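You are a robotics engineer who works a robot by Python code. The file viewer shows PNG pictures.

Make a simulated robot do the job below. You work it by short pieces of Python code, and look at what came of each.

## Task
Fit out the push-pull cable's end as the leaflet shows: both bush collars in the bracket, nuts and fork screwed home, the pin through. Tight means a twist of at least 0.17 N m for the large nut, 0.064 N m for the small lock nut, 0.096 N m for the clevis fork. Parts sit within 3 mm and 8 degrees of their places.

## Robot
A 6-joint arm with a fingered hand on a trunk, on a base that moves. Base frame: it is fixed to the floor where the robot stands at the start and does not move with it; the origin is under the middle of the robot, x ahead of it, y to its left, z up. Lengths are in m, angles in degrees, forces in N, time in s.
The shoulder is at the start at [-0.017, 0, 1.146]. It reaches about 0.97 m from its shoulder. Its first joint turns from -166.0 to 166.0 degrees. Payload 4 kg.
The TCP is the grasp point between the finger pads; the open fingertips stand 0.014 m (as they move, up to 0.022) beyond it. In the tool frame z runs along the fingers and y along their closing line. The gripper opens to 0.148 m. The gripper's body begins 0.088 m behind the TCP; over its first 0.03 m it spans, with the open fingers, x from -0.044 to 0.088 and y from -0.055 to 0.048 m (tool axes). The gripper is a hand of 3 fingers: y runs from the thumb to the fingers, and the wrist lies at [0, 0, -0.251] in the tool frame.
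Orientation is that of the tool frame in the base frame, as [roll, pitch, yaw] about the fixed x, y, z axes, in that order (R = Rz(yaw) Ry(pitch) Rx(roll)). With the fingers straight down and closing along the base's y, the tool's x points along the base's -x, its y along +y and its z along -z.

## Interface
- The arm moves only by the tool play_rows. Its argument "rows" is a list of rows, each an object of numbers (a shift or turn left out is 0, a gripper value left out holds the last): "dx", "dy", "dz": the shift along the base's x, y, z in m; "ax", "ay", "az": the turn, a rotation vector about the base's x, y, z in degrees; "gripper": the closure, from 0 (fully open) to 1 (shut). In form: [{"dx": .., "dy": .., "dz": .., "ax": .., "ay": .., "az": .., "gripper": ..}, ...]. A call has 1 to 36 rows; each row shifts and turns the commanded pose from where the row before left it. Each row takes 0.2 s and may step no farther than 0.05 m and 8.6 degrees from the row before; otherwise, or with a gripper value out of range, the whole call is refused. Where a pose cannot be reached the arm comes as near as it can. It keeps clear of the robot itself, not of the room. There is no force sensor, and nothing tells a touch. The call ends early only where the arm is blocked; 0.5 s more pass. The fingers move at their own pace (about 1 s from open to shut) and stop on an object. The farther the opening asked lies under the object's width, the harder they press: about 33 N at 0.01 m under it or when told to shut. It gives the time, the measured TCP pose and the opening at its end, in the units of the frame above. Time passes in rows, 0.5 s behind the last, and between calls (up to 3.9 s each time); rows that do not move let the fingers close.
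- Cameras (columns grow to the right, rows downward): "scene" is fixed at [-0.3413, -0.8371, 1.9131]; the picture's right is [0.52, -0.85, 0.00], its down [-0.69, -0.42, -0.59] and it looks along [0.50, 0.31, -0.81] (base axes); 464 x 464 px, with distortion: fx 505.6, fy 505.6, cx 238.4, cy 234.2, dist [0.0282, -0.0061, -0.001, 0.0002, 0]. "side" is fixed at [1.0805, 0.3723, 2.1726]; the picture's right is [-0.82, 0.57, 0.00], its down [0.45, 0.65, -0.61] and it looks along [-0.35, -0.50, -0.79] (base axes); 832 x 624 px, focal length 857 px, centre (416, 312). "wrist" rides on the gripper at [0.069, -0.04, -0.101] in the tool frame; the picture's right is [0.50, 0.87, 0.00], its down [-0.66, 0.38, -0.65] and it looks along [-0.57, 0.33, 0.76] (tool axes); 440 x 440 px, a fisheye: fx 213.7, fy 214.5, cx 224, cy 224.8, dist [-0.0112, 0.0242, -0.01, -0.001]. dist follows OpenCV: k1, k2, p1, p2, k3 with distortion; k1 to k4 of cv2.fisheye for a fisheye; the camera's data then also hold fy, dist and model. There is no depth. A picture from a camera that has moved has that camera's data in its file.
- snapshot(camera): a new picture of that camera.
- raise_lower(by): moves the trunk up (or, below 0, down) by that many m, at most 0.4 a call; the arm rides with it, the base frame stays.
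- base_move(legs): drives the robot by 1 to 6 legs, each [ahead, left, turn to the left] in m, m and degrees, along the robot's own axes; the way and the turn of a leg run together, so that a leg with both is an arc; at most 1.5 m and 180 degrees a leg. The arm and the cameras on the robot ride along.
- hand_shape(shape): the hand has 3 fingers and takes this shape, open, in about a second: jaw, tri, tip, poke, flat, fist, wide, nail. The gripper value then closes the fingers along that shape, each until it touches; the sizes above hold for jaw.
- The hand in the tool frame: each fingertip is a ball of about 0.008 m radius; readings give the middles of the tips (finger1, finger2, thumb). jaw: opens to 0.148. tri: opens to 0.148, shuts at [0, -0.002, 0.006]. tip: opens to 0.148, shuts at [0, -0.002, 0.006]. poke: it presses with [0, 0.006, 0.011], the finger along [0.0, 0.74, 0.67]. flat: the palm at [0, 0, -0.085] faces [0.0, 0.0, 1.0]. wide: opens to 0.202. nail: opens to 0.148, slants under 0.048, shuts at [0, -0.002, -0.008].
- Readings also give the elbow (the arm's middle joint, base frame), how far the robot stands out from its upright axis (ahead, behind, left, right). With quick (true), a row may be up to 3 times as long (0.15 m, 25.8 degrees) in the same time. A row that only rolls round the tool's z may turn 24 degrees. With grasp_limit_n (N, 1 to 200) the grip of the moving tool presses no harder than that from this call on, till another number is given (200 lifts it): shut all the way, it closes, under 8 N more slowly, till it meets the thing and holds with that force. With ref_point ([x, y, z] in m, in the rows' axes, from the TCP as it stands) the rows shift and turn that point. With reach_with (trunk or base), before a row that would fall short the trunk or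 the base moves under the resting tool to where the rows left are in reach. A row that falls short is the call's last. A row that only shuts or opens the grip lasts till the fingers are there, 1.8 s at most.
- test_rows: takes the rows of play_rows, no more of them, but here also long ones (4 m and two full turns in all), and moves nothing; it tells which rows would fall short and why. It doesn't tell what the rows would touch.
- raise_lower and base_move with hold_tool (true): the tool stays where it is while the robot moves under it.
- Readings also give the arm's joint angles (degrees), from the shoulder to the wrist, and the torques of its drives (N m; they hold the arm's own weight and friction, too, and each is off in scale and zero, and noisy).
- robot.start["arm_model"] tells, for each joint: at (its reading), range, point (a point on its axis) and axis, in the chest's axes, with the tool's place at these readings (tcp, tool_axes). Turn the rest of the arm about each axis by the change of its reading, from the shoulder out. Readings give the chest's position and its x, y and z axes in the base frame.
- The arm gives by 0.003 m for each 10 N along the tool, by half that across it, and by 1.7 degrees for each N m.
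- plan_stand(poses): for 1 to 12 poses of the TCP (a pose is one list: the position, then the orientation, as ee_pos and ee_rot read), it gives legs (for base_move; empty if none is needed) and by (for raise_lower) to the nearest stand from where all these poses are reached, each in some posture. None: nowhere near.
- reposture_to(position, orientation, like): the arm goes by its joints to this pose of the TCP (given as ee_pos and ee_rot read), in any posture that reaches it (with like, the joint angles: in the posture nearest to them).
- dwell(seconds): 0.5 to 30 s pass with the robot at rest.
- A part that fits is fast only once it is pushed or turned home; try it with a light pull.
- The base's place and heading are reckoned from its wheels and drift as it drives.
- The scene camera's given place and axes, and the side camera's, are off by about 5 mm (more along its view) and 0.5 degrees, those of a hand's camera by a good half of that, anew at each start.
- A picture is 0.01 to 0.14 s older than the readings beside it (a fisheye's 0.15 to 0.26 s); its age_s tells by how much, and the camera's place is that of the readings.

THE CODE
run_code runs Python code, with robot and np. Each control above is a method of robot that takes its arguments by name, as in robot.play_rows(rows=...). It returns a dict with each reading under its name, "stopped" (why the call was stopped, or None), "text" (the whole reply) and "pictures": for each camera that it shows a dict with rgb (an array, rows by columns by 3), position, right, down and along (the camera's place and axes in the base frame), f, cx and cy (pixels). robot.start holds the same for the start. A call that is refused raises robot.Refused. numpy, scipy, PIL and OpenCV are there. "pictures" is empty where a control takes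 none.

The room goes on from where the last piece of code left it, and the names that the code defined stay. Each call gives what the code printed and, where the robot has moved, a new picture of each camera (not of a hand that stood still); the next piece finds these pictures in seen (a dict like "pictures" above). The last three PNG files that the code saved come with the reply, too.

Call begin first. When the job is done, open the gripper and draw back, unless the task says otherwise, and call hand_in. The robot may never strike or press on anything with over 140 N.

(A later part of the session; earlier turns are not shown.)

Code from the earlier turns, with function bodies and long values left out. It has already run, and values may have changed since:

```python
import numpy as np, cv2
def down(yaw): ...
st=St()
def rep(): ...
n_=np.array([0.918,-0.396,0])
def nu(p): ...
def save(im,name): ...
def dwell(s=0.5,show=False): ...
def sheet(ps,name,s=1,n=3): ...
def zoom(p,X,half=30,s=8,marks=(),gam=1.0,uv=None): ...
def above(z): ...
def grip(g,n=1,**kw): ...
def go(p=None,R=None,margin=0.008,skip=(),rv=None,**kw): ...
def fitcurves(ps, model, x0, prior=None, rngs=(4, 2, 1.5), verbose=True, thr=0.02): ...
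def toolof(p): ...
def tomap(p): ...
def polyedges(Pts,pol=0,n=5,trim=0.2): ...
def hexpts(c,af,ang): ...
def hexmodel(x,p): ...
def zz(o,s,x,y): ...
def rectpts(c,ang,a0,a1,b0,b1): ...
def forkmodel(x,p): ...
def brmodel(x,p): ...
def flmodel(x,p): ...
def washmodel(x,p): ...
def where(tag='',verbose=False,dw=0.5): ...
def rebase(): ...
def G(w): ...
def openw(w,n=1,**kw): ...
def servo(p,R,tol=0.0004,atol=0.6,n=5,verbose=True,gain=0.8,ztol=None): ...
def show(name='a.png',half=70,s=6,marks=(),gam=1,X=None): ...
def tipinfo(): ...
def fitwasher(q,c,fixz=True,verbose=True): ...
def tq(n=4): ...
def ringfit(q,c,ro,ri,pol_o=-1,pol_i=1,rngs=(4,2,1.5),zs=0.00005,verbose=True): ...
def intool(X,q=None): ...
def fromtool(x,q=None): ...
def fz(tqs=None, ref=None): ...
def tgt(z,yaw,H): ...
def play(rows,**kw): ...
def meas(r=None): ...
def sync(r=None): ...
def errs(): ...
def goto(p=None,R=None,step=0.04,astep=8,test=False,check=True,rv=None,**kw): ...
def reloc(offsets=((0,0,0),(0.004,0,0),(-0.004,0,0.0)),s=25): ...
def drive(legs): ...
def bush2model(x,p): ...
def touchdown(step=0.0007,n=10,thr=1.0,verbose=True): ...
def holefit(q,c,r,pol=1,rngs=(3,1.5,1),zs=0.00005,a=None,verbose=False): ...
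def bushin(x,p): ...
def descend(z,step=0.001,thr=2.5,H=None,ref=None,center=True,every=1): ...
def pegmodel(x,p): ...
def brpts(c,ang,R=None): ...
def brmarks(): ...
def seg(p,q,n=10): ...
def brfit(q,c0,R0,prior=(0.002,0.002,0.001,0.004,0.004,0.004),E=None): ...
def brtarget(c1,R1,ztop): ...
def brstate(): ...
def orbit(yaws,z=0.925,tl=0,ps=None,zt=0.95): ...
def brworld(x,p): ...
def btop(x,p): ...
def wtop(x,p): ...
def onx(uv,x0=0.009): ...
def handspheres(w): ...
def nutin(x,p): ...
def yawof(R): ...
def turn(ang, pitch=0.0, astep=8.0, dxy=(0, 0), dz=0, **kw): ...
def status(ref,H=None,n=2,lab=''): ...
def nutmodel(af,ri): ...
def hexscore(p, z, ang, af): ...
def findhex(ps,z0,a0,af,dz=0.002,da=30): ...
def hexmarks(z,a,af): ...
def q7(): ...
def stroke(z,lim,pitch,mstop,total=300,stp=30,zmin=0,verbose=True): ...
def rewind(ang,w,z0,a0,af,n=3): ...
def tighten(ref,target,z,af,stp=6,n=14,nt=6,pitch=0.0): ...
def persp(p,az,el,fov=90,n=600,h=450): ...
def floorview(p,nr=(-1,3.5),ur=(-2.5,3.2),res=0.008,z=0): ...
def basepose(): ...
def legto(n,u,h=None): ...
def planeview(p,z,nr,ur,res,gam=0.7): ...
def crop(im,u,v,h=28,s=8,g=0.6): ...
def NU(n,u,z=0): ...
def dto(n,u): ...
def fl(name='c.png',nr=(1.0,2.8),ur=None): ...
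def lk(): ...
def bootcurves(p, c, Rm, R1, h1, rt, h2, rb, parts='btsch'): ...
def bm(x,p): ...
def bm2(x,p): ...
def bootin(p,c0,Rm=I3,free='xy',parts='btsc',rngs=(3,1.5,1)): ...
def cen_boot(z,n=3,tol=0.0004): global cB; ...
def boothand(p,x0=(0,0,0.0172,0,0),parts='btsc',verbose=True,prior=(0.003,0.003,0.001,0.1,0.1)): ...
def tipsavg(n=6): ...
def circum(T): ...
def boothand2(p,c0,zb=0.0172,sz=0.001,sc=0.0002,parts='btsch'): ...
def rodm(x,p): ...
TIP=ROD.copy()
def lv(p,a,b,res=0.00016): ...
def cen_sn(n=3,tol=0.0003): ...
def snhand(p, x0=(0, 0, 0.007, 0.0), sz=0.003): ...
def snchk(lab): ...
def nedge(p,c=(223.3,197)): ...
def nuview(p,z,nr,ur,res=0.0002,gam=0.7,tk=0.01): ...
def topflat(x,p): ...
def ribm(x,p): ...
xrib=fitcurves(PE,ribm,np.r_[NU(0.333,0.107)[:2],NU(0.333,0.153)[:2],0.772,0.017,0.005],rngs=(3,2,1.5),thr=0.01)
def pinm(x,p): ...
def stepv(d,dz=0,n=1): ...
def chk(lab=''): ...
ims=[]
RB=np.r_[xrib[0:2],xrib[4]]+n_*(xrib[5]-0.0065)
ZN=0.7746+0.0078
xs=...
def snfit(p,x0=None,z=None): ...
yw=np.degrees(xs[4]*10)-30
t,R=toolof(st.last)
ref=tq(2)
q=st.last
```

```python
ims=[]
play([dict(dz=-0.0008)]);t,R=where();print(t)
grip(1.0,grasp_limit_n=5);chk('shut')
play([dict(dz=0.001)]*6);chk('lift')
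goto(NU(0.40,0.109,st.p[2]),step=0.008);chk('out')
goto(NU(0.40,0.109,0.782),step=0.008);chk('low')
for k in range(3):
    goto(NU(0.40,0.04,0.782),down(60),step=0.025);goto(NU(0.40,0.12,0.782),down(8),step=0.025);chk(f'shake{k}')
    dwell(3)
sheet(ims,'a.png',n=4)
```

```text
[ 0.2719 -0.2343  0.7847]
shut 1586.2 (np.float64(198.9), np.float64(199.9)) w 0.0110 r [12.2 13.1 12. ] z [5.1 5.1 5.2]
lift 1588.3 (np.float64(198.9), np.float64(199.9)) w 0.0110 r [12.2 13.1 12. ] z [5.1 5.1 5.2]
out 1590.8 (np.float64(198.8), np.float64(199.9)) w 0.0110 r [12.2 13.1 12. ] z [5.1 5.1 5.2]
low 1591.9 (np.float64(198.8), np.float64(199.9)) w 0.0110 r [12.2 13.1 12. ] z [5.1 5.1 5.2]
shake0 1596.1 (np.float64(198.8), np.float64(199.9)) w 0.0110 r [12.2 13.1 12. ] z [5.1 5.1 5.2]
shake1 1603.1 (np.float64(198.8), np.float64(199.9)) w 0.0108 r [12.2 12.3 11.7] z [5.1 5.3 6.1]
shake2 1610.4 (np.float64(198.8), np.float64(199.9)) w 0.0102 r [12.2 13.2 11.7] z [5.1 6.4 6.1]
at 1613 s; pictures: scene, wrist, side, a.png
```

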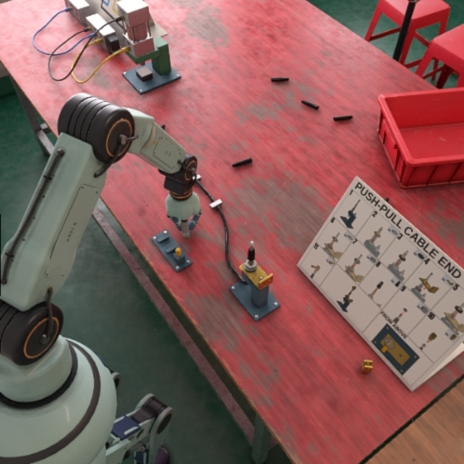

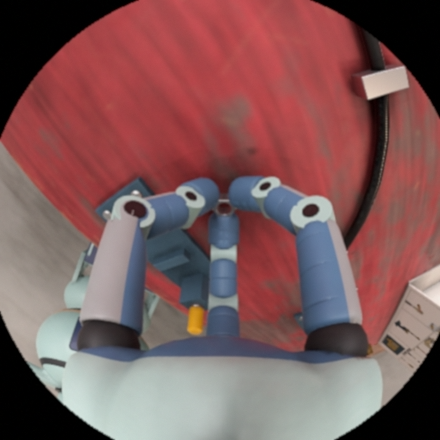

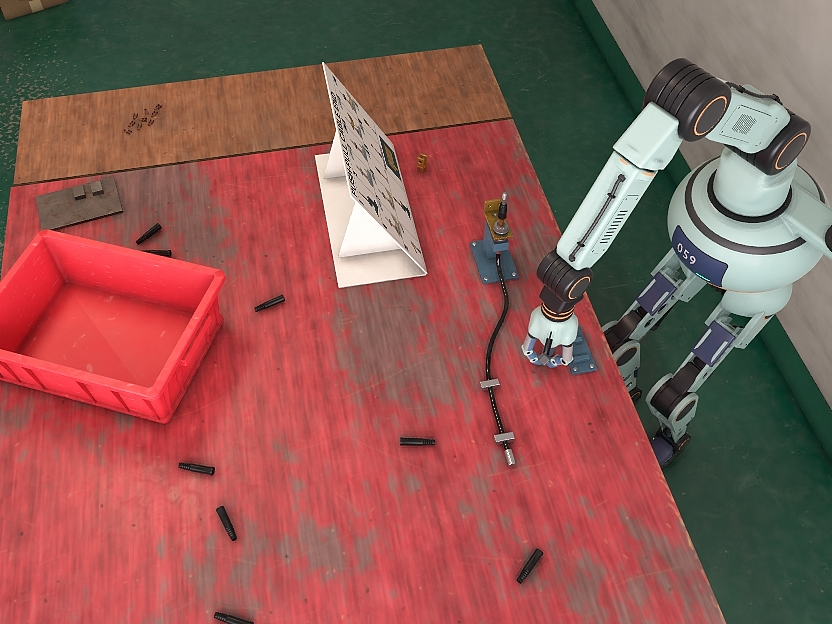

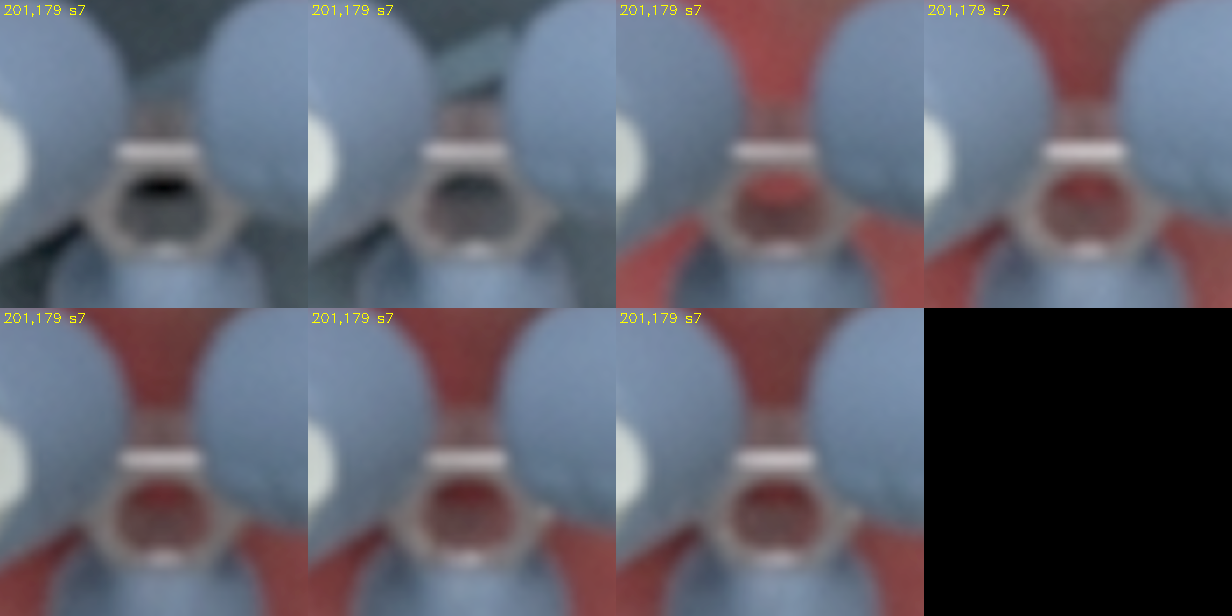

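```python
where();q=st.last
c,mk=holefit(q,fromtool([0,0,0.0023]),0.0040,pol=0);Hn=intool(c);print(Hn,circum(np.array(st.r['fingertips'])))
x,mk2=snhand(q,(Hn[0],Hn[1],0.0023,0),sz=0.00005);print(x)
i0=zoom(q,c,22,12,gam=0.7,marks=mk+mk2)
ims=[]
go(NU(0.40,0.15,0.86),down(60),step=0.012,skip=('table',));chk('up')
go(NU(0.43,0.26,1.01),down(150),step=0.015);chk('up2')
go(above(1.01),down(218),step=0.015);chk('rod')
where();q=st.last
c,mk=holefit(q,fromtool(Hn),0.0040,pol=0);print(intool(c))
save(np.hstack([i0,zoom(q,c,22,12,gam=0.7,marks=mk)]),'a.png');rep()
```

```text
[-0.0008  0.0015  0.0023] (array([-0.0003,  0.0005]), np.float64(0.012241509036777102))
[-0.0007  0.0015  0.0023 -0.0015]
up 1616.2 (np.float64(199.2), np.float64(199.9)) w 0.0106 r [12.2 13.1 10.8] z [5.1 5.  5.2]
up2 1619.6 (np.float64(188.7), np.float64(190.7)) w 0.0101 r [12.8 13.1 11.4] z [5.2 5.  6.6]
rod 1622.3 (np.float64(189.1), np.float64(190.6)) w 0.0101 r [12.8 13.1 11.4] z [5.2 5.  6.6]
[-0.0012  0.0016  0.0023]
t 1622.8 pos [0.2962, -0.5412, 1.009] rot [179.9, -0.2, -147.1] w 0.0101 | cmd [ 0.2465 -0.5208  1.01  ] [ 180.    0. -142.] 
  q [31.1, 15.6, 0.0, 98.6, 5.5, 58.1, -160.6] tq [1.15, -16.84, 0.16, -6.13, -0.03, 0.01, 0.02] tips [[0.0106, 0.0072, 0.0052], [-0.0113, 0.0067, 0.005], [0.0005, -0.0114, 0.0066]]
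at 1623 s; pictures: scene, wrist, side, a.png
```

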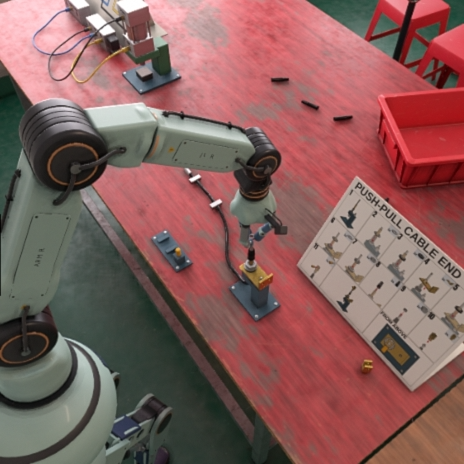

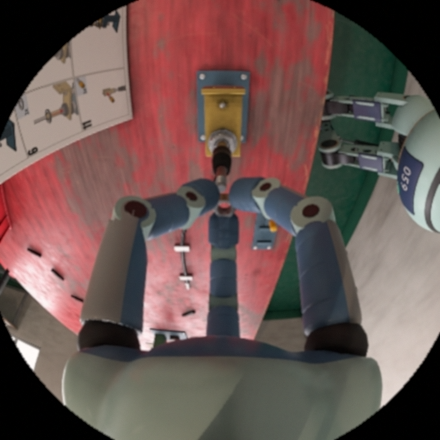

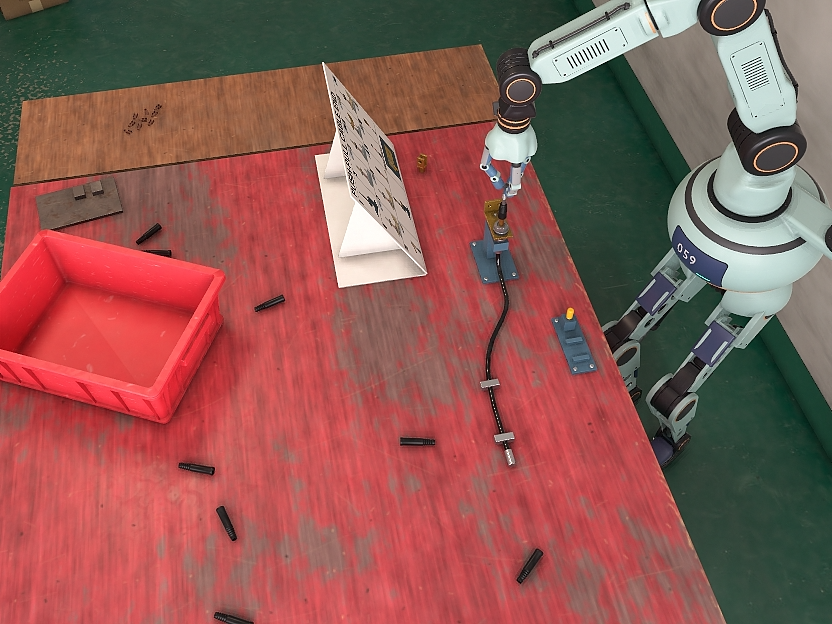

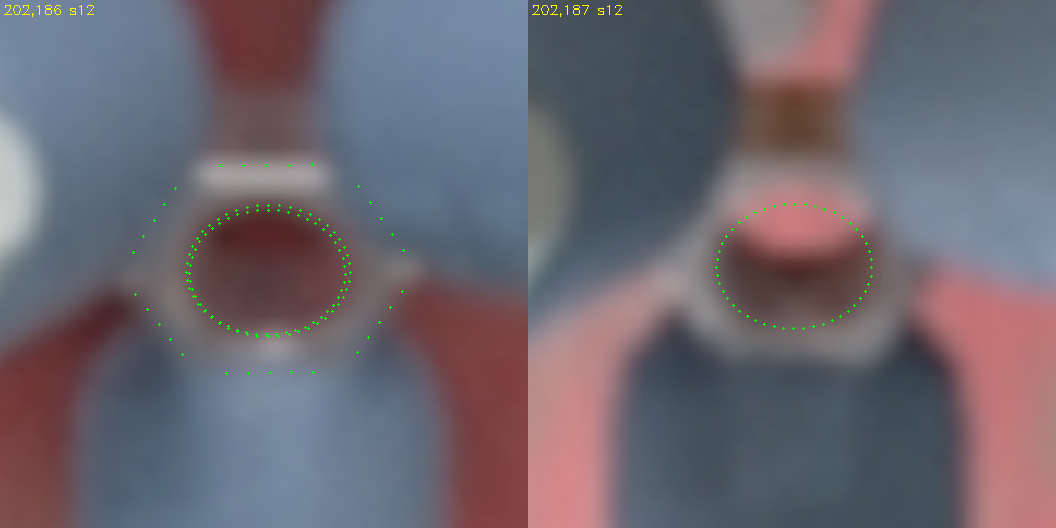

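```python
Hn=np.array([-0.0008,0.0012,0.0023])
goto(tgt(0.999,218,Hn),down(218),step=0.004)
servo(tgt(0.999,218,Hn),218,tol=0.0003,n=4,ztol=0.001)
ims=[zoom(st.last,fromtool(Hn),22,10,gam=0.7,marks=[TIP,fromtool(Hn)])]
ok,ref=descend(0.990,step=0.0008,thr=1.5,H=Hn)
ims.append(zoom(st.last,fromtool(Hn),22,10,gam=0.7,marks=[TIP,fromtool(Hn)]));sheet(ims,'a.png',n=2)
```

```text
servo [ 0.92 -0.19  1.31] [ 0.07 -0.32  0.27] 388
 servo [-0.39  0.39 -0.3 ] [ 0.02 -0.31  0.26] 380
 servo [-0.42  0.33 -0.26] [ 0.04 -0.32  0.26] 386
 servo [ 0.83  0.08 -0.22] [ 0.02 -0.33  0.28] 379
0.9982 [ 0.2457 -0.5223  0.9977] [-0.95 -0.06] [ 0.18 -0.06 -0.23  0.02  0.05 -0.01] w 0.0102 r [12.8 13.1 10.8] z [5.2 4.8 4.5]
0.9974 [ 0.2456 -0.5224  0.9967] [-1.02 -0.16] [ 0.24 -0.04 -0.04  0.01  0.06  0.01] w 0.0102 r [12.8 13.1 10.8] z [5.2 4.8 4.5]
0.9966 [ 0.2466 -0.5218  0.9967] [-0.04  0.41] [ 0.2  -0.03 -0.12  0.01  0.06 -0.01] w 0.0095 r [14.  14.  10.6] z [6.2 5.3 5.9]
0.9958 [ 0.2465 -0.5218  0.9958] [-0.12  0.39] [ 0.29 -0.47  0.01  0.1   0.07 -0.  ] w 0.0094 r [12.6 12.7 10.6] z [5.9 6.  5.9]
0.995 [ 0.2464 -0.5217  0.9947] [-0.25  0.5 ] [ 0.31 -0.33 -0.14  0.07  0.08 -0.01] w 0.0094 r [12.6 12.7 10.6] z [5.9 6.  5.9]
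0.9942 [ 0.2464 -0.5217  0.9947] [-0.19  0.52] [ 0.38 -0.29 -0.06  0.06  0.09 -0.01] w 0.0094 r [12.6 12.7 10.6] z [5.9 6.  5.9]
0.9934 [ 0.247  -0.5225  0.9937] [ 0.36 -0.29] [ 0.28 -0.4  -0.32  0.08  0.07 -0.01] w 0.0094 r [12.6 12.7 10.6] z [5.9 6.  5.9]
0.9926 [ 0.2471 -0.5227  0.9926] [ 0.44 -0.49] [ 0.45 -0.37 -0.22  0.06  0.11 -0.01] w 0.0094 r [12.6 12.7 10.6] z [5.9 6.  5.9]
0.9918 [ 0.2471 -0.5227  0.9917] [ 0.48 -0.44] [ 0.35 -0.47 -0.15  0.12  0.09 -0.  ] w 0.0099 r [12.6 12.7 10.6] z [5.5 6.  5.9]
0.991 [ 0.2472 -0.5227  0.9917] [ 0.55 -0.42] [ 0.38 -0.37 -0.13  0.09  0.09 -0.  ] w 0.0099 r [12.6 12.7 10.6] z [5.5 6.  5.9]
0.9902 [ 0.2466 -0.522   0.9907] [0.01 0.21] [ 0.33 -0.39 -0.08  0.08  0.08 -0.  ] w 0.0099 r [12.4 13.8 12.1] z [4.4 6.3 6.4]
0.99 [ 0.2466 -0.5221  0.9897] [-0.    0.16] [ 0.4  -0.51 -0.08  0.1   0.11 -0.  ] w 0.0099 r [12.4 13.8 12.1] z [4.4 6.3 6.4]
at 1646 s; pictures: scene, wrist, side, a.png
```

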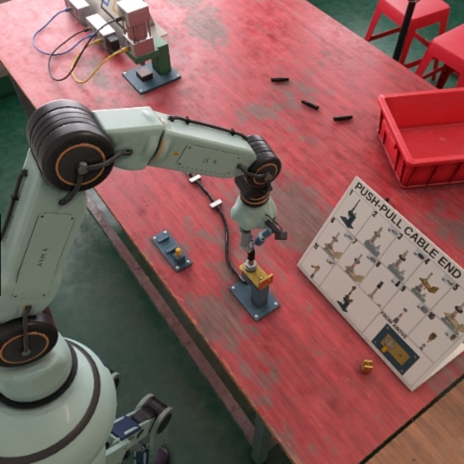

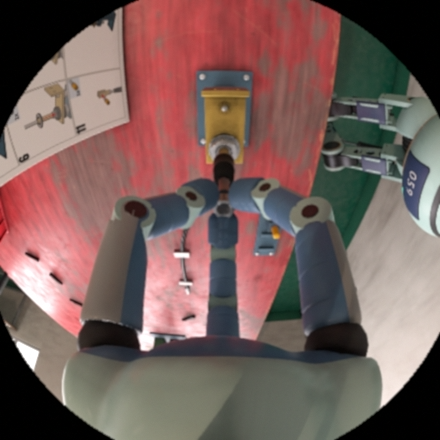

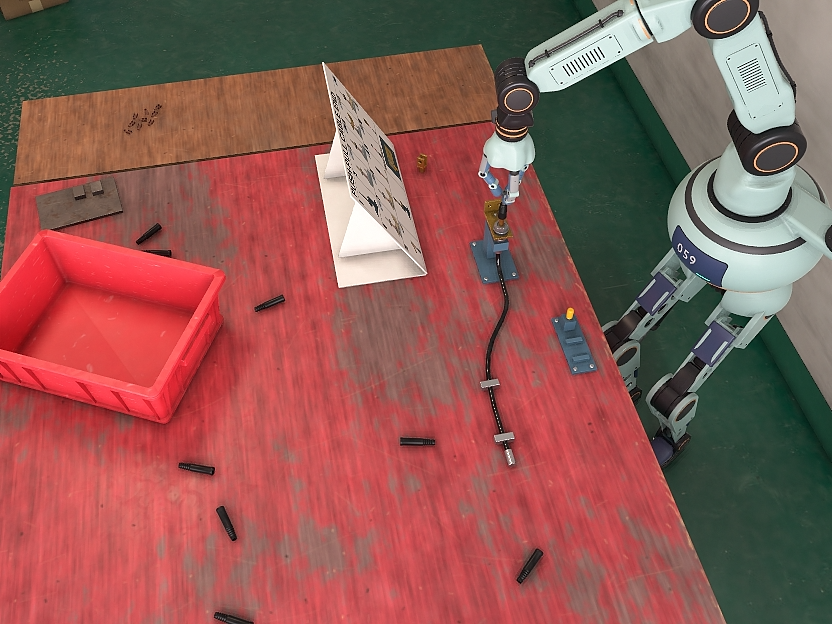

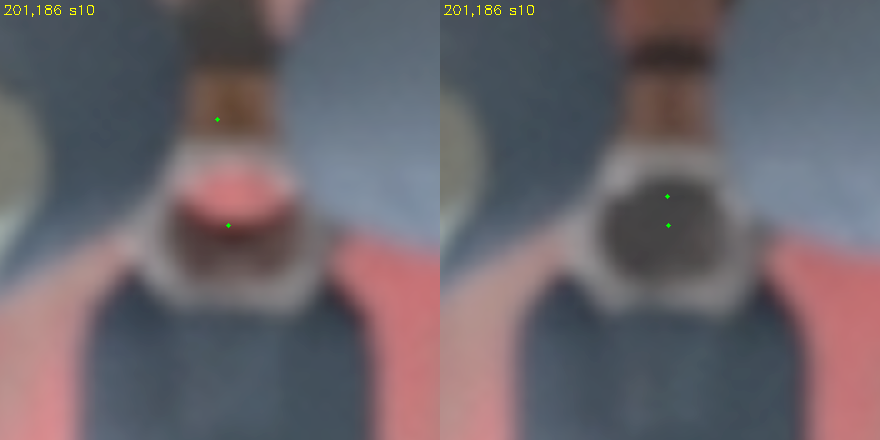

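```python
ok,ref=descend(0.982,step=0.0007,thr=1.2,H=Hn,ref=ref)
ims=[zoom(st.last,fromtool(Hn),25,10,gam=0.7,marks=[TIP,fromtool(Hn)])];sheet(ims,'a.png',n=1);print(ok)
```

```text
0.9893 [ 0.2466 -0.522   0.9897] [-0.    0.22] [ 0.3  -0.35 -0.05  0.07  0.1  -0.01] w 0.0099 r [12.4 13.8 12.1] z [4.4 6.3 6.4]
0.9886 [ 0.2467 -0.5221  0.9887] [0.05 0.14] [ 0.53 -0.44 -0.15  0.11  0.16 -0.  ] w 0.0108 r [12.4 13.8 12.4] z [4.4 5.5 4.5]
0.9879 [ 0.2461 -0.5214  0.9878] [-0.52  0.81] [ 0.55 -0.61 -0.05  0.11  0.12 -0.01] w 0.0100 r [12.6 12.8 11.6] z [5.4 5.8 6.2]
0.9872 [ 0.2461 -0.5215  0.9878] [-0.51  0.69] [ 0.37 -0.42  0.01  0.09  0.07  0.01] w 0.0100 r [12.6 12.8 11.6] z [5.4 5.8 6.2]
0.9865 [ 0.2469 -0.5223  0.987 ] [ 0.24 -0.08] [ 0.74  0.18 -0.24  0.11  0.14 -0.01] w 0.0105 r [12.1 13.2 11.6] z [5.  5.4 6.2]
0.9858 [ 0.2468 -0.5221  0.986 ] [0.21 0.14] [-0.32  1.71 -1.96  0.15  0.19 -0.  ] w 0.0108 r [12.3 13.2 12.7] z [6.3 5.4 5.1]
0.9851 [ 0.247  -0.5225  0.9858] [ 0.34 -0.23] [-0.84  2.23 -1.17  0.1   0.16 -0.01] w 0.0112 r [13.8 13.2 10.6] z [5.1 5.4 5.4]
0.9844 [ 0.247  -0.5227  0.9852] [ 0.34 -0.46] [-1.07  2.4   0.73  0.12  0.14 -0.  ] w 0.0115 r [13.8 13.2 10.6] z [5.1 5.4 5.4]
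0.9837 [ 0.2468 -0.5224  0.9848] [ 0.17 -0.18] [-0.1   0.81  1.8   0.1   0.1   0.01] w 0.0116 r [13.8 13.2 10.6] z [5.1 5.4 5.4]
False
at 1659 s; pictures: scene, wrist, side, a.png
```

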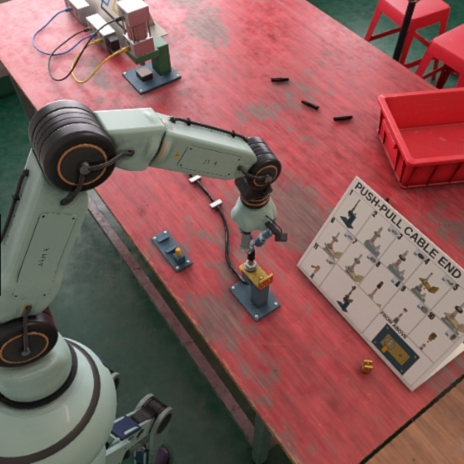

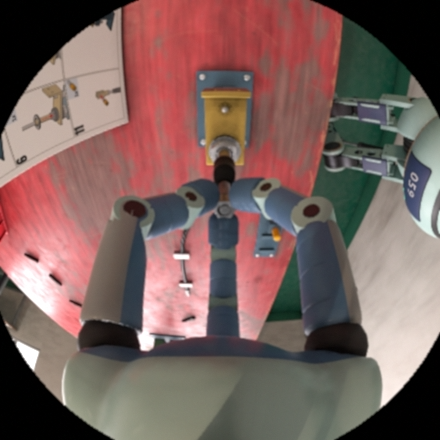

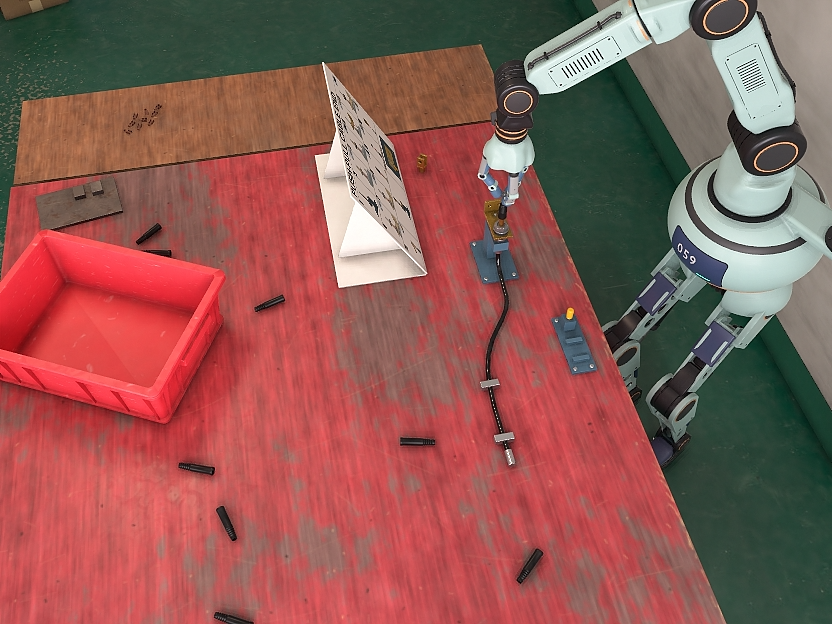

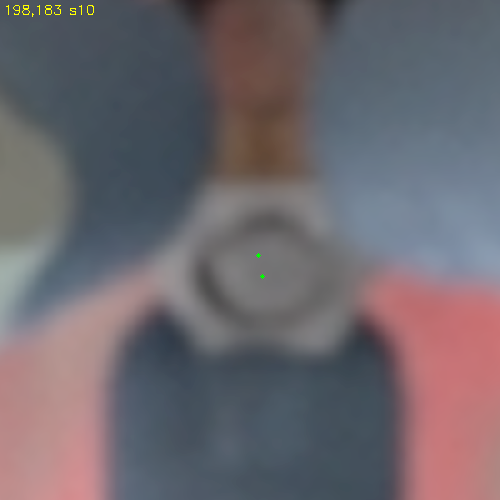

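```python
ref0=ref.copy();ims=[]
def scr(total,pitch,mstop,ref,stp=30,n=2):
    done=0;F=fz(tq(2),ref)
    while done<total-1e-6:
        a=min(stp,total-done);dz=np.clip(F[2],-4,4)*0.00012 if abs(F[2])>1.2 else 0
        turn(a,pitch,dz=dz);done+=a;F,M=status(ref,n=n,lab=f'{done:3.0f}')
        ims.append(zoom(st.last,fromtool([0,0,0.002]),22,6,gam=0.7))
        if M>mstop: return done,True
    return done,False
print(scr(300,0.00125,0.09,ref0))
sheet(ims,'a.png',n=5)
```

```text
30 q7 -131.1 yaw -172.2/-172.0 cmdz 0.9838 z 0.9848 xy [-0.3 -1.2] F [1.2 0.5 2.7] M7 0.028 w 0.0107 r [12.8 12.9 12.4] z [4.9 5.6 5.3]
 60 q7 -101.7 yaw 157.9/158.0 cmdz 0.9840 z 0.9856 xy [-0.9 -1.4] F [2.1 2.5 0.3] M7 0.003 w 0.0110 r [13.2 13.9 11.5] z [5.7 5.2 6. ]
 90 q7 -71.3 yaw 127.9/128.0 cmdz 0.9839 z 0.9850 xy [-1.1 -1.1] F [2.8 1.9 1.9] M7 0.008 w 0.0104 r [12.3 12.9 11.1] z [5.1 4.9 4.2]
120 q7 -41.5 yaw 97.8/98.0 cmdz 0.9840 z 0.9852 xy [-1.6 -0.1] F [3.3 0.8 0.1] M7 0.013 w 0.0103 r [12.7 12.9 10.6] z [6.5 4.9 6.3]
150 q7 -11.3 yaw 67.8/68.0 cmdz 0.9839 z 0.9849 xy [-1.2  0.7] F [ 3.6 -0.3 -0.2] M7 -0.002 w 0.0104 r [12.9 12.9 11.3] z [4.8 4.9 6.2]
180 q7 18.7 yaw 37.9/38.0 cmdz 0.9838 z 0.9848 xy [-0.2  0.8] F [ 1.2 -1.4 -0. ] M7 -0.002 w 0.0105 r [12.3 12.9 11.3] z [4.9 4.9 6.2]
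210 q7 49.1 yaw 7.8/8.0 cmdz 0.9837 z 0.9848 xy [0.  0.9] F [ 1.3 -1.4  0.5] M7 -0.012 w 0.0104 r [12.3 12.9 11.3] z [4.9 4.9 6.2]
240 q7 79.7 yaw -22.3/-22.0 cmdz 0.9836 z 0.9848 xy [0.6 1.1] F [-0.1 -3.6  0.5] M7 0.013 w 0.0104 r [12.3 12.9 11.3] z [4.9 4.9 6.2]
270 q7 109.4 yaw -52.1/-52.0 cmdz 0.9835 z 0.9843 xy [0.9 0.3] F [ 0.2 -1.   0.1] M7 -0.017 w 0.0108 r [13.7 13.  11.5] z [5.2 5.2 6.3]
300 q7 139.1 yaw -82.0/-82.0 cmdz 0.9834 z 0.9843 xy [ 0.6 -0.2] F [-0.1 -0.6 -0.1] M7 -0.027 w 0.0108 r [12.9 12.2 11.5] z [5.2 5.4 6.3]
(300, False)
at 1681 s; pictures: scene, wrist, side, a.png
```

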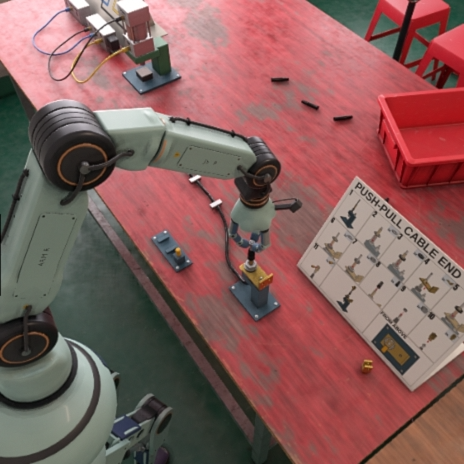

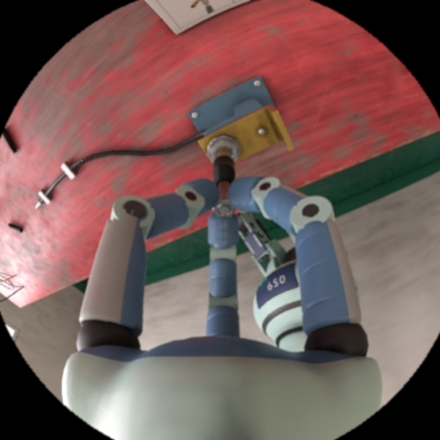

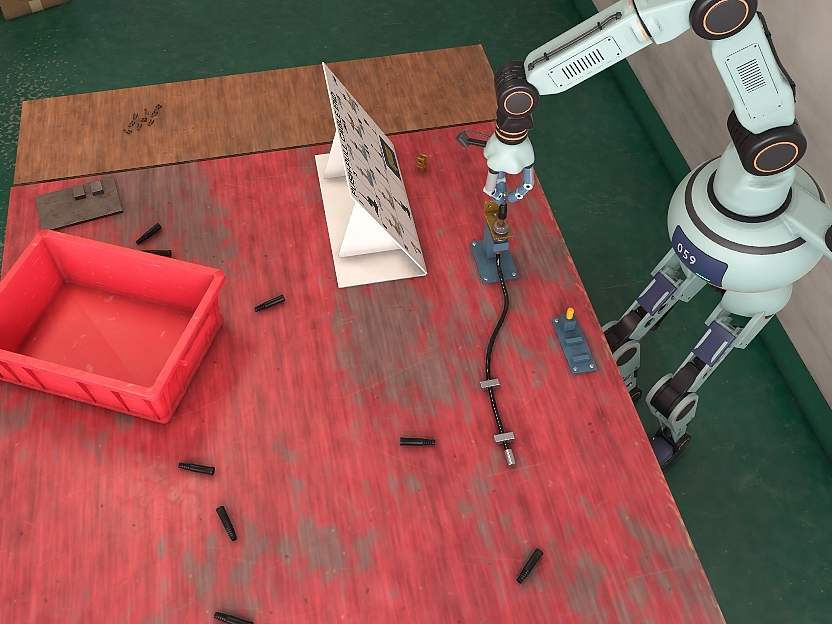

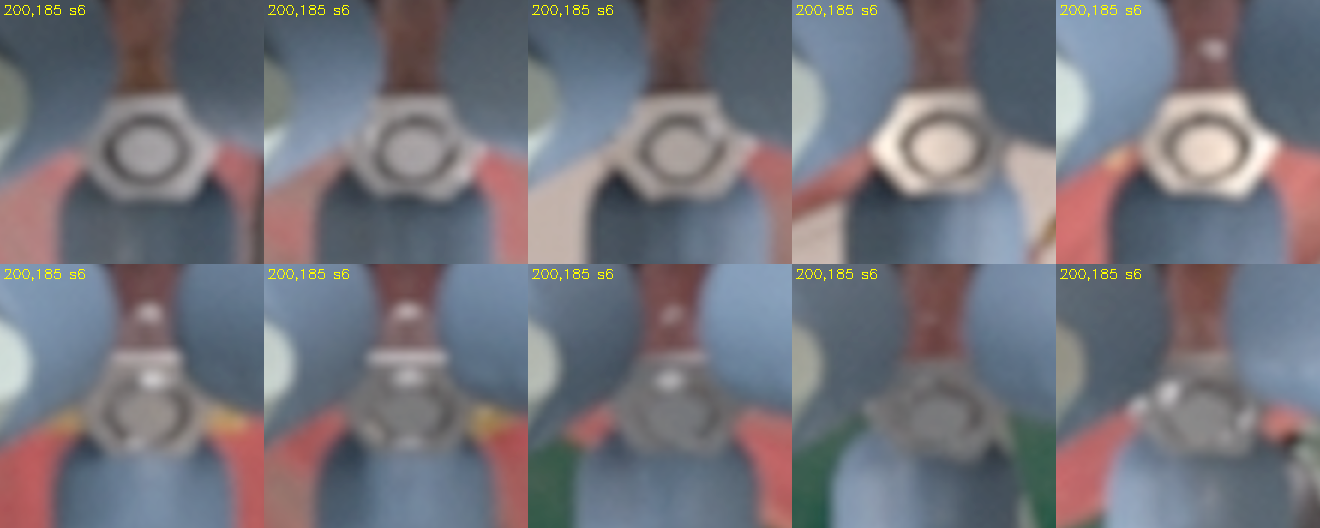

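```python
r1=tq(3)
play([dict(dz=0.0015)]);F,M=status(r1,lab='pull')
play([dict(dz=0.001)]);F,M=status(r1,lab='pull')
play([dict(dz=-0.0015),dict(dz=-0.001)]);F,M=status(r1,lab='back')
NZ,NA,zi=rewind(300,0.026,0.9825,-82+90,0.0133,n=4)
sheet(zi,'a.png',n=4)
```

```text
pull q7 139.1 yaw -81.9/-82.0 cmdz 0.9849 z 0.9849 xy [ 1.  -0.2] F [ 0.1 -0.4 -2.4] M7 -0.008 w 0.0107 r [12.9 13.7 11.5] z [5.2 6.4 6.3]
pull q7 139.1 yaw -81.9/-82.0 cmdz 0.9859 z 0.9854 xy [ 0.8 -0.4] F [ 0.   0.3 -4.4] M7 0.007 w 0.0109 r [12.9 12.7 11.5] z [5.2 4.5 6.3]
back q7 139.1 yaw -81.9/-82.0 cmdz 0.9834 z 0.9847 xy [ 0.8 -0.3] F [ 0.2  0.6 -0.8] M7 0.007 w 0.0110 r [12.5 13.4 11.5] z [4.7 5.6 6.3]
nut 7.76 0.9836 11.0 yaw -142.0
at 1699 s; pictures: scene, wrist, side
```

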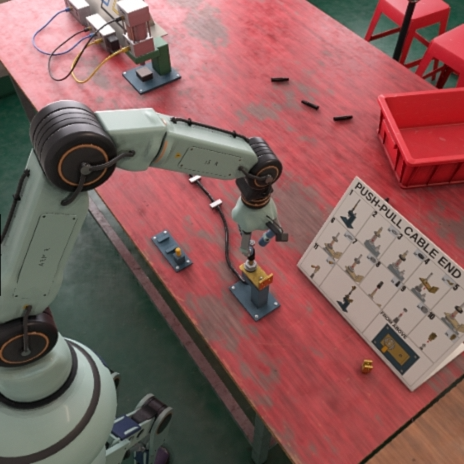

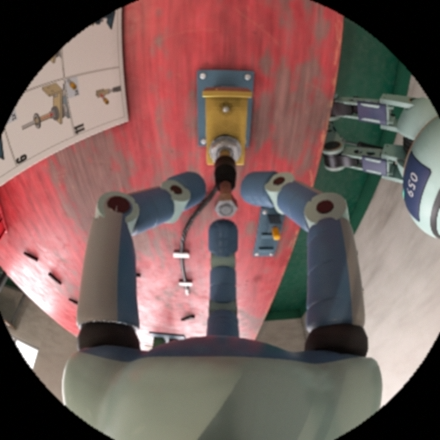

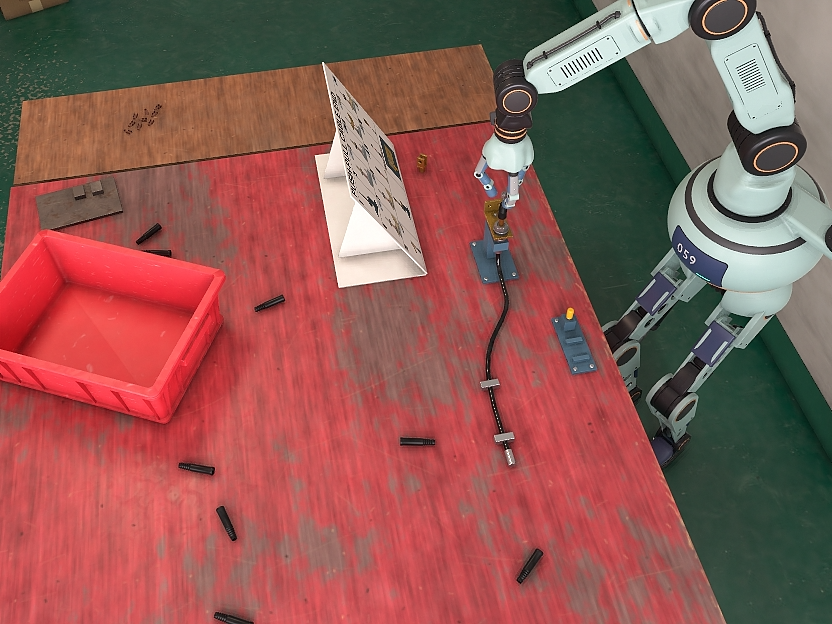

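```python
def nstroke(NZ,NA,lim=8,mstop=0.06,total=300):
    # choose a yaw near 218 that suits the flats
    y=218+((NA+90-218+30)%60-30)
    if y>224: y-=60
    goto(above(NZ+0.002),down(y),step=0.003)
    done,hit,ref=stroke(NZ+0.002,lim,0.00125,mstop,total=total,stp=50)
    return y,done,hit,ref
for k in range(3):
    y,done,hit,ref=nstroke(NZ,NA)
    if hit: break
    NZ,NA,zi=rewind(done,0.026,NZ-0.00125*done/360,y-done+90,0.0133,n=4)
sheet(zi,'b.png',n=4);print(hit,NZ,NA)
```

```text
grip q7 -164.3 yaw -139.0/-139.0 cmdz 0.9856 z 0.9849 xy [-0.1 -0.3] F [ 2.1 -2.1  1. ] M7 -0.000 w 0.0086 r [13.  11.2 11.7] z [5.1 5.6 5.5]
 50 q7 -114.4 yaw 170.9/171.0 cmdz 0.9854 z 0.9855 xy [-0.3 -0.7] F [ 0.3 -0.3  0.5] M7 -0.010 w 0.0087 r [13.  11.2 11.7] z [5.1 5.6 5.5]
100 q7 -64.0 yaw 120.8/121.0 cmdz 0.9853 z 0.9848 xy [-0.4 -0.2] F [0.2 0.2 0.2] M7 -0.020 w 0.0090 r [13.  12.6 11.7] z [5.1 5.1 5.5]
150 q7 -14.1 yaw 70.9/71.0 cmdz 0.9851 z 0.9844 xy [-0.3  0.3] F [-2.  -0.9 -0. ] M7 -0.010 w 0.0084 r [13.  12.6 12.2] z [5.1 6.  6.2]
200 q7 35.9 yaw 21.2/21.0 cmdz 0.9849 z 0.9843 xy [0.  0.4] F [ 0.3  0.7 -0. ] M7 -0.025 w 0.0095 r [13.  12.7 12.2] z [5.1 5.1 6.2]
250 q7 86.0 yaw -28.9/-29.0 cmdz 0.9847 z 0.9845 xy [0.3 0.5] F [ 1.5  0.3 -0.4] M7 -0.015 w 0.0082 r [13.  12.3 11. ] z [5.1 6.1 6. ]
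300 q7 135.8 yaw -79.0/-79.0 cmdz 0.9846 z 0.9846 xy [0.6 0.1] F [ 0.4 -0.5 -2.2] M7 -0.020 w 0.0082 r [13.  12.3 11. ] z [5.1 6.1 6. ]
nut 7.59 0.9826 12.5 yaw -139.00000000000006
grip q7 -165.8 yaw -137.3/-137.5 cmdz 0.9846 z 0.9852 xy [ 0.7 -0.2] F [ 1.4 -1.2 -1.3] M7 0.010 w 0.0072 r [12.2 11.3 10.8] z [6.2 5.7 6.1]
 50 q7 -115.6 yaw 172.4/172.5 cmdz 0.9842 z 0.9857 xy [ 0.8 -0.3] F [-1.1 -3.6 -0.4] M7 0.030 w 0.0066 r [13.6 11.3 12.2] z [5.8 5.7 6.7]
100 q7 -65.9 yaw 122.5/122.5 cmdz 0.9841 z 0.9853 xy [-0.1 -0.1] F [ 0.5 -3.6 -0.8] M7 0.015 w 0.0066 r [13.3 12.1 12.2] z [4.9 6.2 6.7]
150 q7 -15.5 yaw 72.4/72.5 cmdz 0.9839 z 0.9848 xy [-0.2 -0.2] F [-2.3 -1.7 -0.4] M7 0.010 w 0.0066 r [13.3 12.1 12.2] z [4.9 6.2 6.7]
200 q7 34.6 yaw 22.5/22.5 cmdz 0.9837 z 0.9847 xy [-0.6  0.3] F [-2.4 -1.  -0.2] M7 -0.015 w 0.0062 r [12.6 12.1 11.1] z [5.7 5.9 6.3]
250 q7 84.4 yaw -27.4/-27.5 cmdz 0.9835 z 0.9849 xy [0. 1.] F [-1.4  2.1 -0.7] M7 0.010 w 0.0060 r [12.6 12.8 10.8] z [5.7 5.7 7.9]
300 q7 134.4 yaw -77.5/-77.5 cmdz 0.9834 z 0.9848 xy [0.8 0.7] F [-1.   2.8 -2.9] M7 0.015 w 0.0071 r [13.4 11.3 11.3] z [6.3 5.7 6.2]
nut 6.91 0.9817 11.5 yaw -137.50000000000006
grip q7 -165.1 yaw -138.2/-138.5 cmdz 0.9837 z 0.9827 xy [ 0.6 -0.4] F [ 1.3 -0.7 -0.4] M7 -0.002 w 0.0077 r [12.7 12.1 11.1] z [6.1 6.  5.7]
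 50 q7 -115.4 yaw 171.7/171.5 cmdz 0.9835 z 0.9831 xy [ 0.2 -0.4] F [-0.8 -0.8  0.2] M7 -0.028 w 0.0075 r [12.7 12.1 11.6] z [6.1 6.  5.4]
100 q7 -64.9 yaw 121.7/121.5 cmdz 0.9834 z 0.9831 xy [ 0.2 -0.2] F [-2.3 -1.4 -1.7] M7 0.013 w 0.0074 r [12.7 12.1 11.6] z [6.1 6.  5.4]
150 q7 -14.5 yaw 71.6/71.5 cmdz 0.9830 z 0.9825 xy [ 0.2 -0.2] F [-2.1 -1.3  0. ] M7 0.002 w 0.0067 r [12.7 12.2 11.6] z [6.1 6.3 5.4]
200 q7 35.2 yaw 21.7/21.5 cmdz 0.9828 z 0.9825 xy [0.4 0.3] F [-2.5 -1.3  0.1] M7 -0.007 w 0.0068 r [11.7 12.8 11.6] z [5.9 6.2 5.4]
250 q7 85.5 yaw -28.3/-28.5 cmdz 0.9826 z 0.9823 xy [0.5 0.2] F [-2.7  1.4  0.2] M7 0.008 w 0.0071 r [11.8 12.8 10.9] z [5.2 6.2 6.3]
300 q7 135.4 yaw -78.3/-78.5 cmdz 0.9825 z 0.9823 xy [0.2 0.3] F [ 0.   0.2 -2.7] M7 -0.013 w 0.0074 r [11.7 12.8 10.9] z [5.6 6.2 6.3]
nut 6.82 0.9805 14.5 yaw -138.50000000000009
False 0.9804749999999989 14.5
at 1807 s; pictures: scene, wrist, side
```

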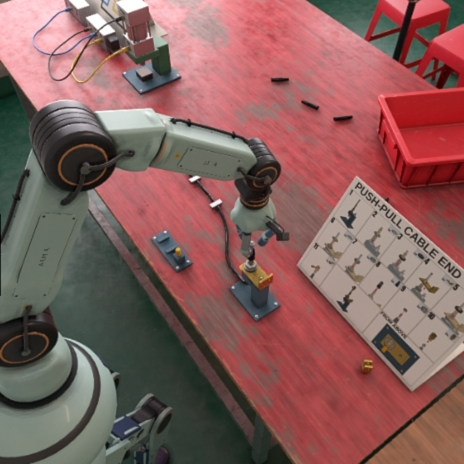

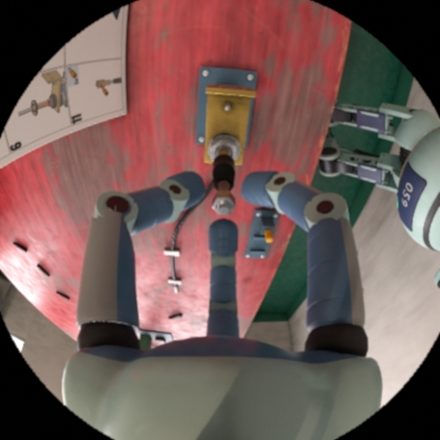

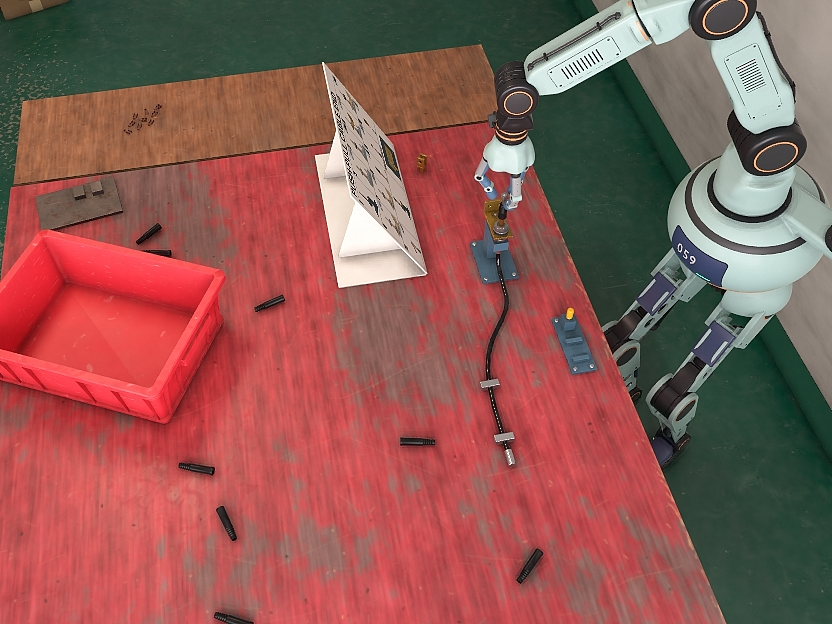

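```python
def nstroke2(NZ,NA,lim=10,mstop=0.05,total=300,stp=20,lagmax=9):
    y=218+((NA+90-218+30)%60-30)
    if y>224: y-=60
    goto(above(NZ+0.002),down(y),step=0.003)
    servo(above(NZ+0.002),st.R,n=3,tol=0.0004,verbose=False)
    ref=tq(6);grip(1.0,grasp_limit_n=lim);F,M=status(ref,lab='grip');done=0;ims.clear()
    while done<total-1e-6:
        dz=np.clip(F[2],-4,4)*0.00012 if abs(F[2])>1.2 else 0
        turn(stp,0.00125,dz=dz,astep=5);done+=stp;F,M=status(ref,n=3,lab=f'{done:3.0f}')
        z=NZ-0.00125*done/360
        s_,z_,a=findhex([st.last],z,y-done+90+3,0.0133,dz=0.0004,da=20);lag=a-(y-done+90);print('      lag',round(lag,1),'score',round(s_,1))
        ims.append(zoom(st.last,above(z),20,6,hexmarks(z_,a,0.0133),gam=0.7))
        if M>mstop: return y,done,True,ref
    return y,done,False,ref
y,done,hit,ref=nstroke2(NZ,NA)
sheet(ims,'a.png',n=5);print(y,done,hit)
```

```text
grip q7 -108.4 yaw 164.9/164.5 cmdz 0.9825 z 0.9820 xy [-0.4 -0.9] F [-0.4 -0.  -1.7] M7 0.002 w 0.0099 r [12.8 12.3 10.9] z [6.3 5.5 5. ]
 20 q7 -88.4 yaw 144.7/144.5 cmdz 0.9822 z 0.9817 xy [-0.4 -0.7] F [-0.2  0.4 -0.1] M7 0.012 w 0.0098 r [12.8 11.9 10.9] z [5.1 5.3 5. ]
      lag 1.0 score 5.8
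 40 q7 -68.2 yaw 124.7/124.5 cmdz 0.9821 z 0.9813 xy [-0.1 -0.3] F [-1.  -0.4 -0.3] M7 0.002 w 0.0103 r [12.8 12.8 12.1] z [5.1 5.2 5.6]
      lag 1.0 score 6.5
 60 q7 -48.3 yaw 104.7/104.5 cmdz 0.9821 z 0.9813 xy [-0.5 -0. ] F [-0.4  0.3  0.2] M7 0.002 w 0.0096 r [12.8 13.3 12.1] z [5.1 6.1 5.6]
      lag -9.0 score 7.4
 80 q7 -28.3 yaw 84.9/84.5 cmdz 0.9820 z 0.9811 xy [-0.3 -0.4] F [-0.3  0.2 -0.7] M7 0.002 w 0.0097 r [12.3 10.8 12.1] z [4.4 5.1 5.6]
      lag -4.5 score 6.8
100 q7 -8.3 yaw 65.1/64.5 cmdz 0.9819 z 0.9818 xy [-0.3 -0.3] F [-0.8  0.4 -4.8] M7 0.005 w 0.0097 r [12.6 10.8 12.1] z [5.5 5.1 5.6]
      lag 3.5 score 7.6
120 q7 12.0 yaw 44.8/44.5 cmdz 0.9814 z 0.9816 xy [ 0.4 -0.3] F [-1.6  0.7 -3.1] M7 0.012 w 0.0101 r [12.3 12.4 12.1] z [4.6 4.5 5.6]
      lag 9.5 score 5.6
140 q7 32.2 yaw 24.7/24.5 cmdz 0.9809 z 0.9816 xy [ 0.  -0.4] F [-1.3  2.4 -2.5] M7 0.012 w 0.0103 r [12.3 10.7 12.1] z [4.6 5.6 5.6]
      lag 6.5 score 5.0
160 q7 52.5 yaw 4.6/4.5 cmdz 0.9806 z 0.9812 xy [-0.2 -0.2] F [-1.7  2.6 -0.7] M7 0.025 w 0.0107 r [12.3 10.7 11.8] z [4.6 5.6 4.4]
      lag 1.5 score 5.4
180 q7 72.6 yaw -15.4/-15.5 cmdz 0.9805 z 0.9811 xy [0.3 0.3] F [-1.   2.5 -0. ] M7 0.018 w 0.0101 r [12.  12.3 11.8] z [6.  4.8 4.4]
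      lag 5.0 score 4.3
200 q7 92.3 yaw -35.2/-35.5 cmdz 0.9804 z 0.9811 xy [0.2 0.3] F [ 0.   0.6 -0.7] M7 -0.005 w 0.0100 r [13.  12.7 10.9] z [5.5 4.7 4.2]
      lag 14.0 score 4.3
220 q7 112.3 yaw -55.2/-55.5 cmdz 0.9804 z 0.9814 xy [0.5 0.2] F [-0.3  0.7 -3.3] M7 0.002 w 0.0103 r [12.8 12.7 10.9] z [5.  4.7 4.2]
      lag -16.5 score 3.8
240 q7 132.0 yaw -75.2/-75.5 cmdz 0.9799 z 0.9808 xy [ 0.1 -0.4] F [ 2.1  1.7 -1.1] M7 0.008 w 0.0102 r [11.5 11.6 11.9] z [4.7 5.5 4.8]
      lag -19.0 score 3.9
260 q7 151.7 yaw -95.1/-95.5 cmdz 0.9798 z 0.9807 xy [ 0.  -0.3] F [ 2.3  1.3 -0.3] M7 0.012 w 0.0103 r [11.6 13.1 11.9] z [6.6 4.9 4.8]
      lag -19.0 score 4.3
280 q7 172.0 yaw -115.0/-115.5 cmdz 0.9797 z 0.9808 xy [ 0.1 -0.2] F [ 0.2  0.1 -0.9] M7 0.015 w 0.0103 r [12.5 13.1 11.5] z [5.7 4.9 5.3]
      lag 13.5 score 5.3
time: 1854.0
ee_pos: [0.2992, -0.542, 0.9808]
ee_rot: [179.9, 1.0, -121.7]
grip_width: 0.0104
shape: tri
fingertips: [[0.0102, 0.0063, 0.0055], [-0.0113, 0.0067, 0.0049], [-0.0003, -0.0115, 0.0053]]
joint angles: [31.5, 17.9, 0.0, 100.2, 7.2, 54.3, 172.3]
joint torques: [3.43, -16.97, 0.12, -5.84, -0.7, 0.02, -0.01]
elbow: [0.0598, -0.363, 1.4025]
out of reach, approached as far as the arm can: row 1 (row 1: joint 6 at its end (1 is at the shoulder); short by 0.002 m and 3.0 degrees)
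joints allow a turn about the tool's z of: [0.0, -340.0]
trunk travel left (down, up): [-0.236, 0.081]
robot x, y, heading: [-0.0867, -0.2684, -4.2]
stands out: [0.46, 0.298, 0.348, 0.353]
chest position: [-0.1474, -0.2664, 1.0884]
chest axes: [[0.9841, -0.0718, -0.1627], [0.0727, 0.9974, -0.0002], [0.1622, -0.0116, 0.9867]]
Traceback (most recent call last):
  File "code143", line 15, in <module>
    y,done,hit,ref=nstroke2(NZ,NA)
                   ~~~~~~~~^^^^^^^
  File "code143", line 9, in nstroke2
    turn(stp,0.00125,dz=dz,astep=5);done+=stp;F,M=status(ref,n=3,lab=f'{done:3.0f}')
    ~~~~^^^^^^^^^^^^^^^^^^^^^^^^^^^
  File "code68", line 10, in turn
    return play(rows,**kw)
  File "code43", line 19, in play
    print(r['text']); sync(); raise Exception('move stopped')
                              ^^^^^^^^^^^^^^^^^^^^^^^^^^^^^^^
Exception: move stopped
at 1854 s; pictures: scene, wrist, side
```

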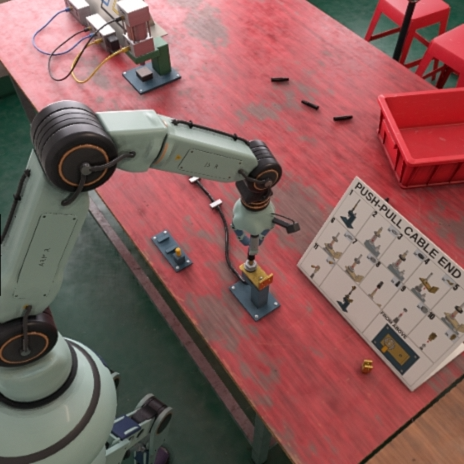

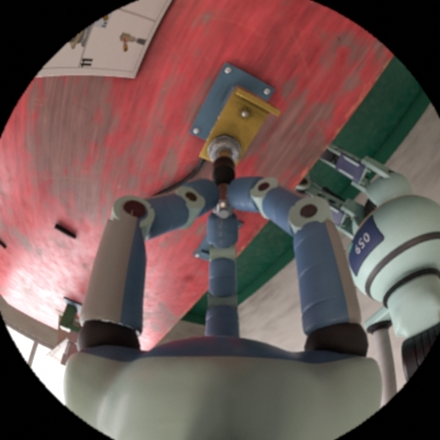

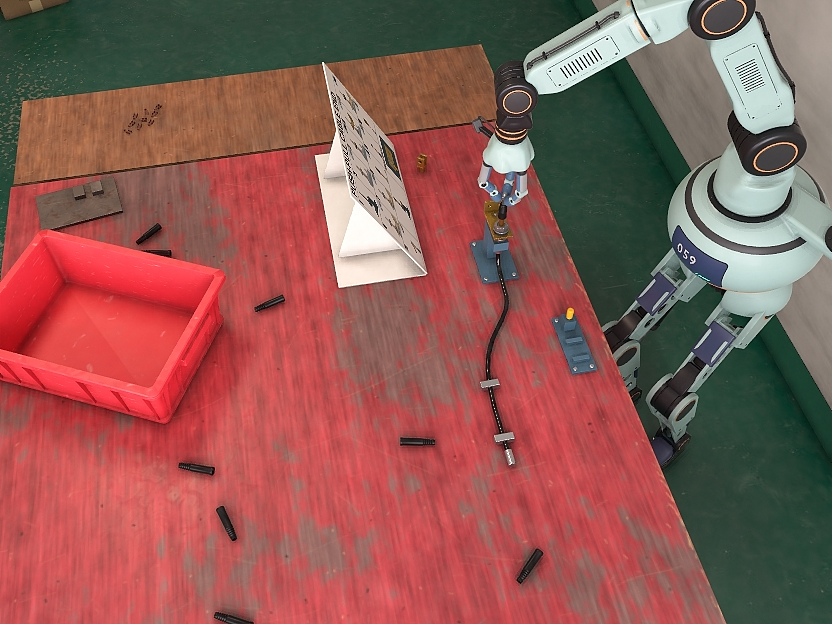

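```python
i_old=list(ims)
openw(0.026,1);dwell(0.5)
goto(above(0.9815),down(-106),step=0.003)
NZ,NA,zi=rewind(324,0.026,0.9795,-116.5+90,0.0133,n=4)
sheet([cv2.resize(i,None,fx=0.7,fy=0.7) for i in zi],'b.png',n=4);sheet(i_old,'a.png',n=5)
```

```text
nut 6.47 0.9794 -25.0 yaw -142.00000000000009
at 1870 s; pictures: scene, wrist, side, b.png, a.png
```

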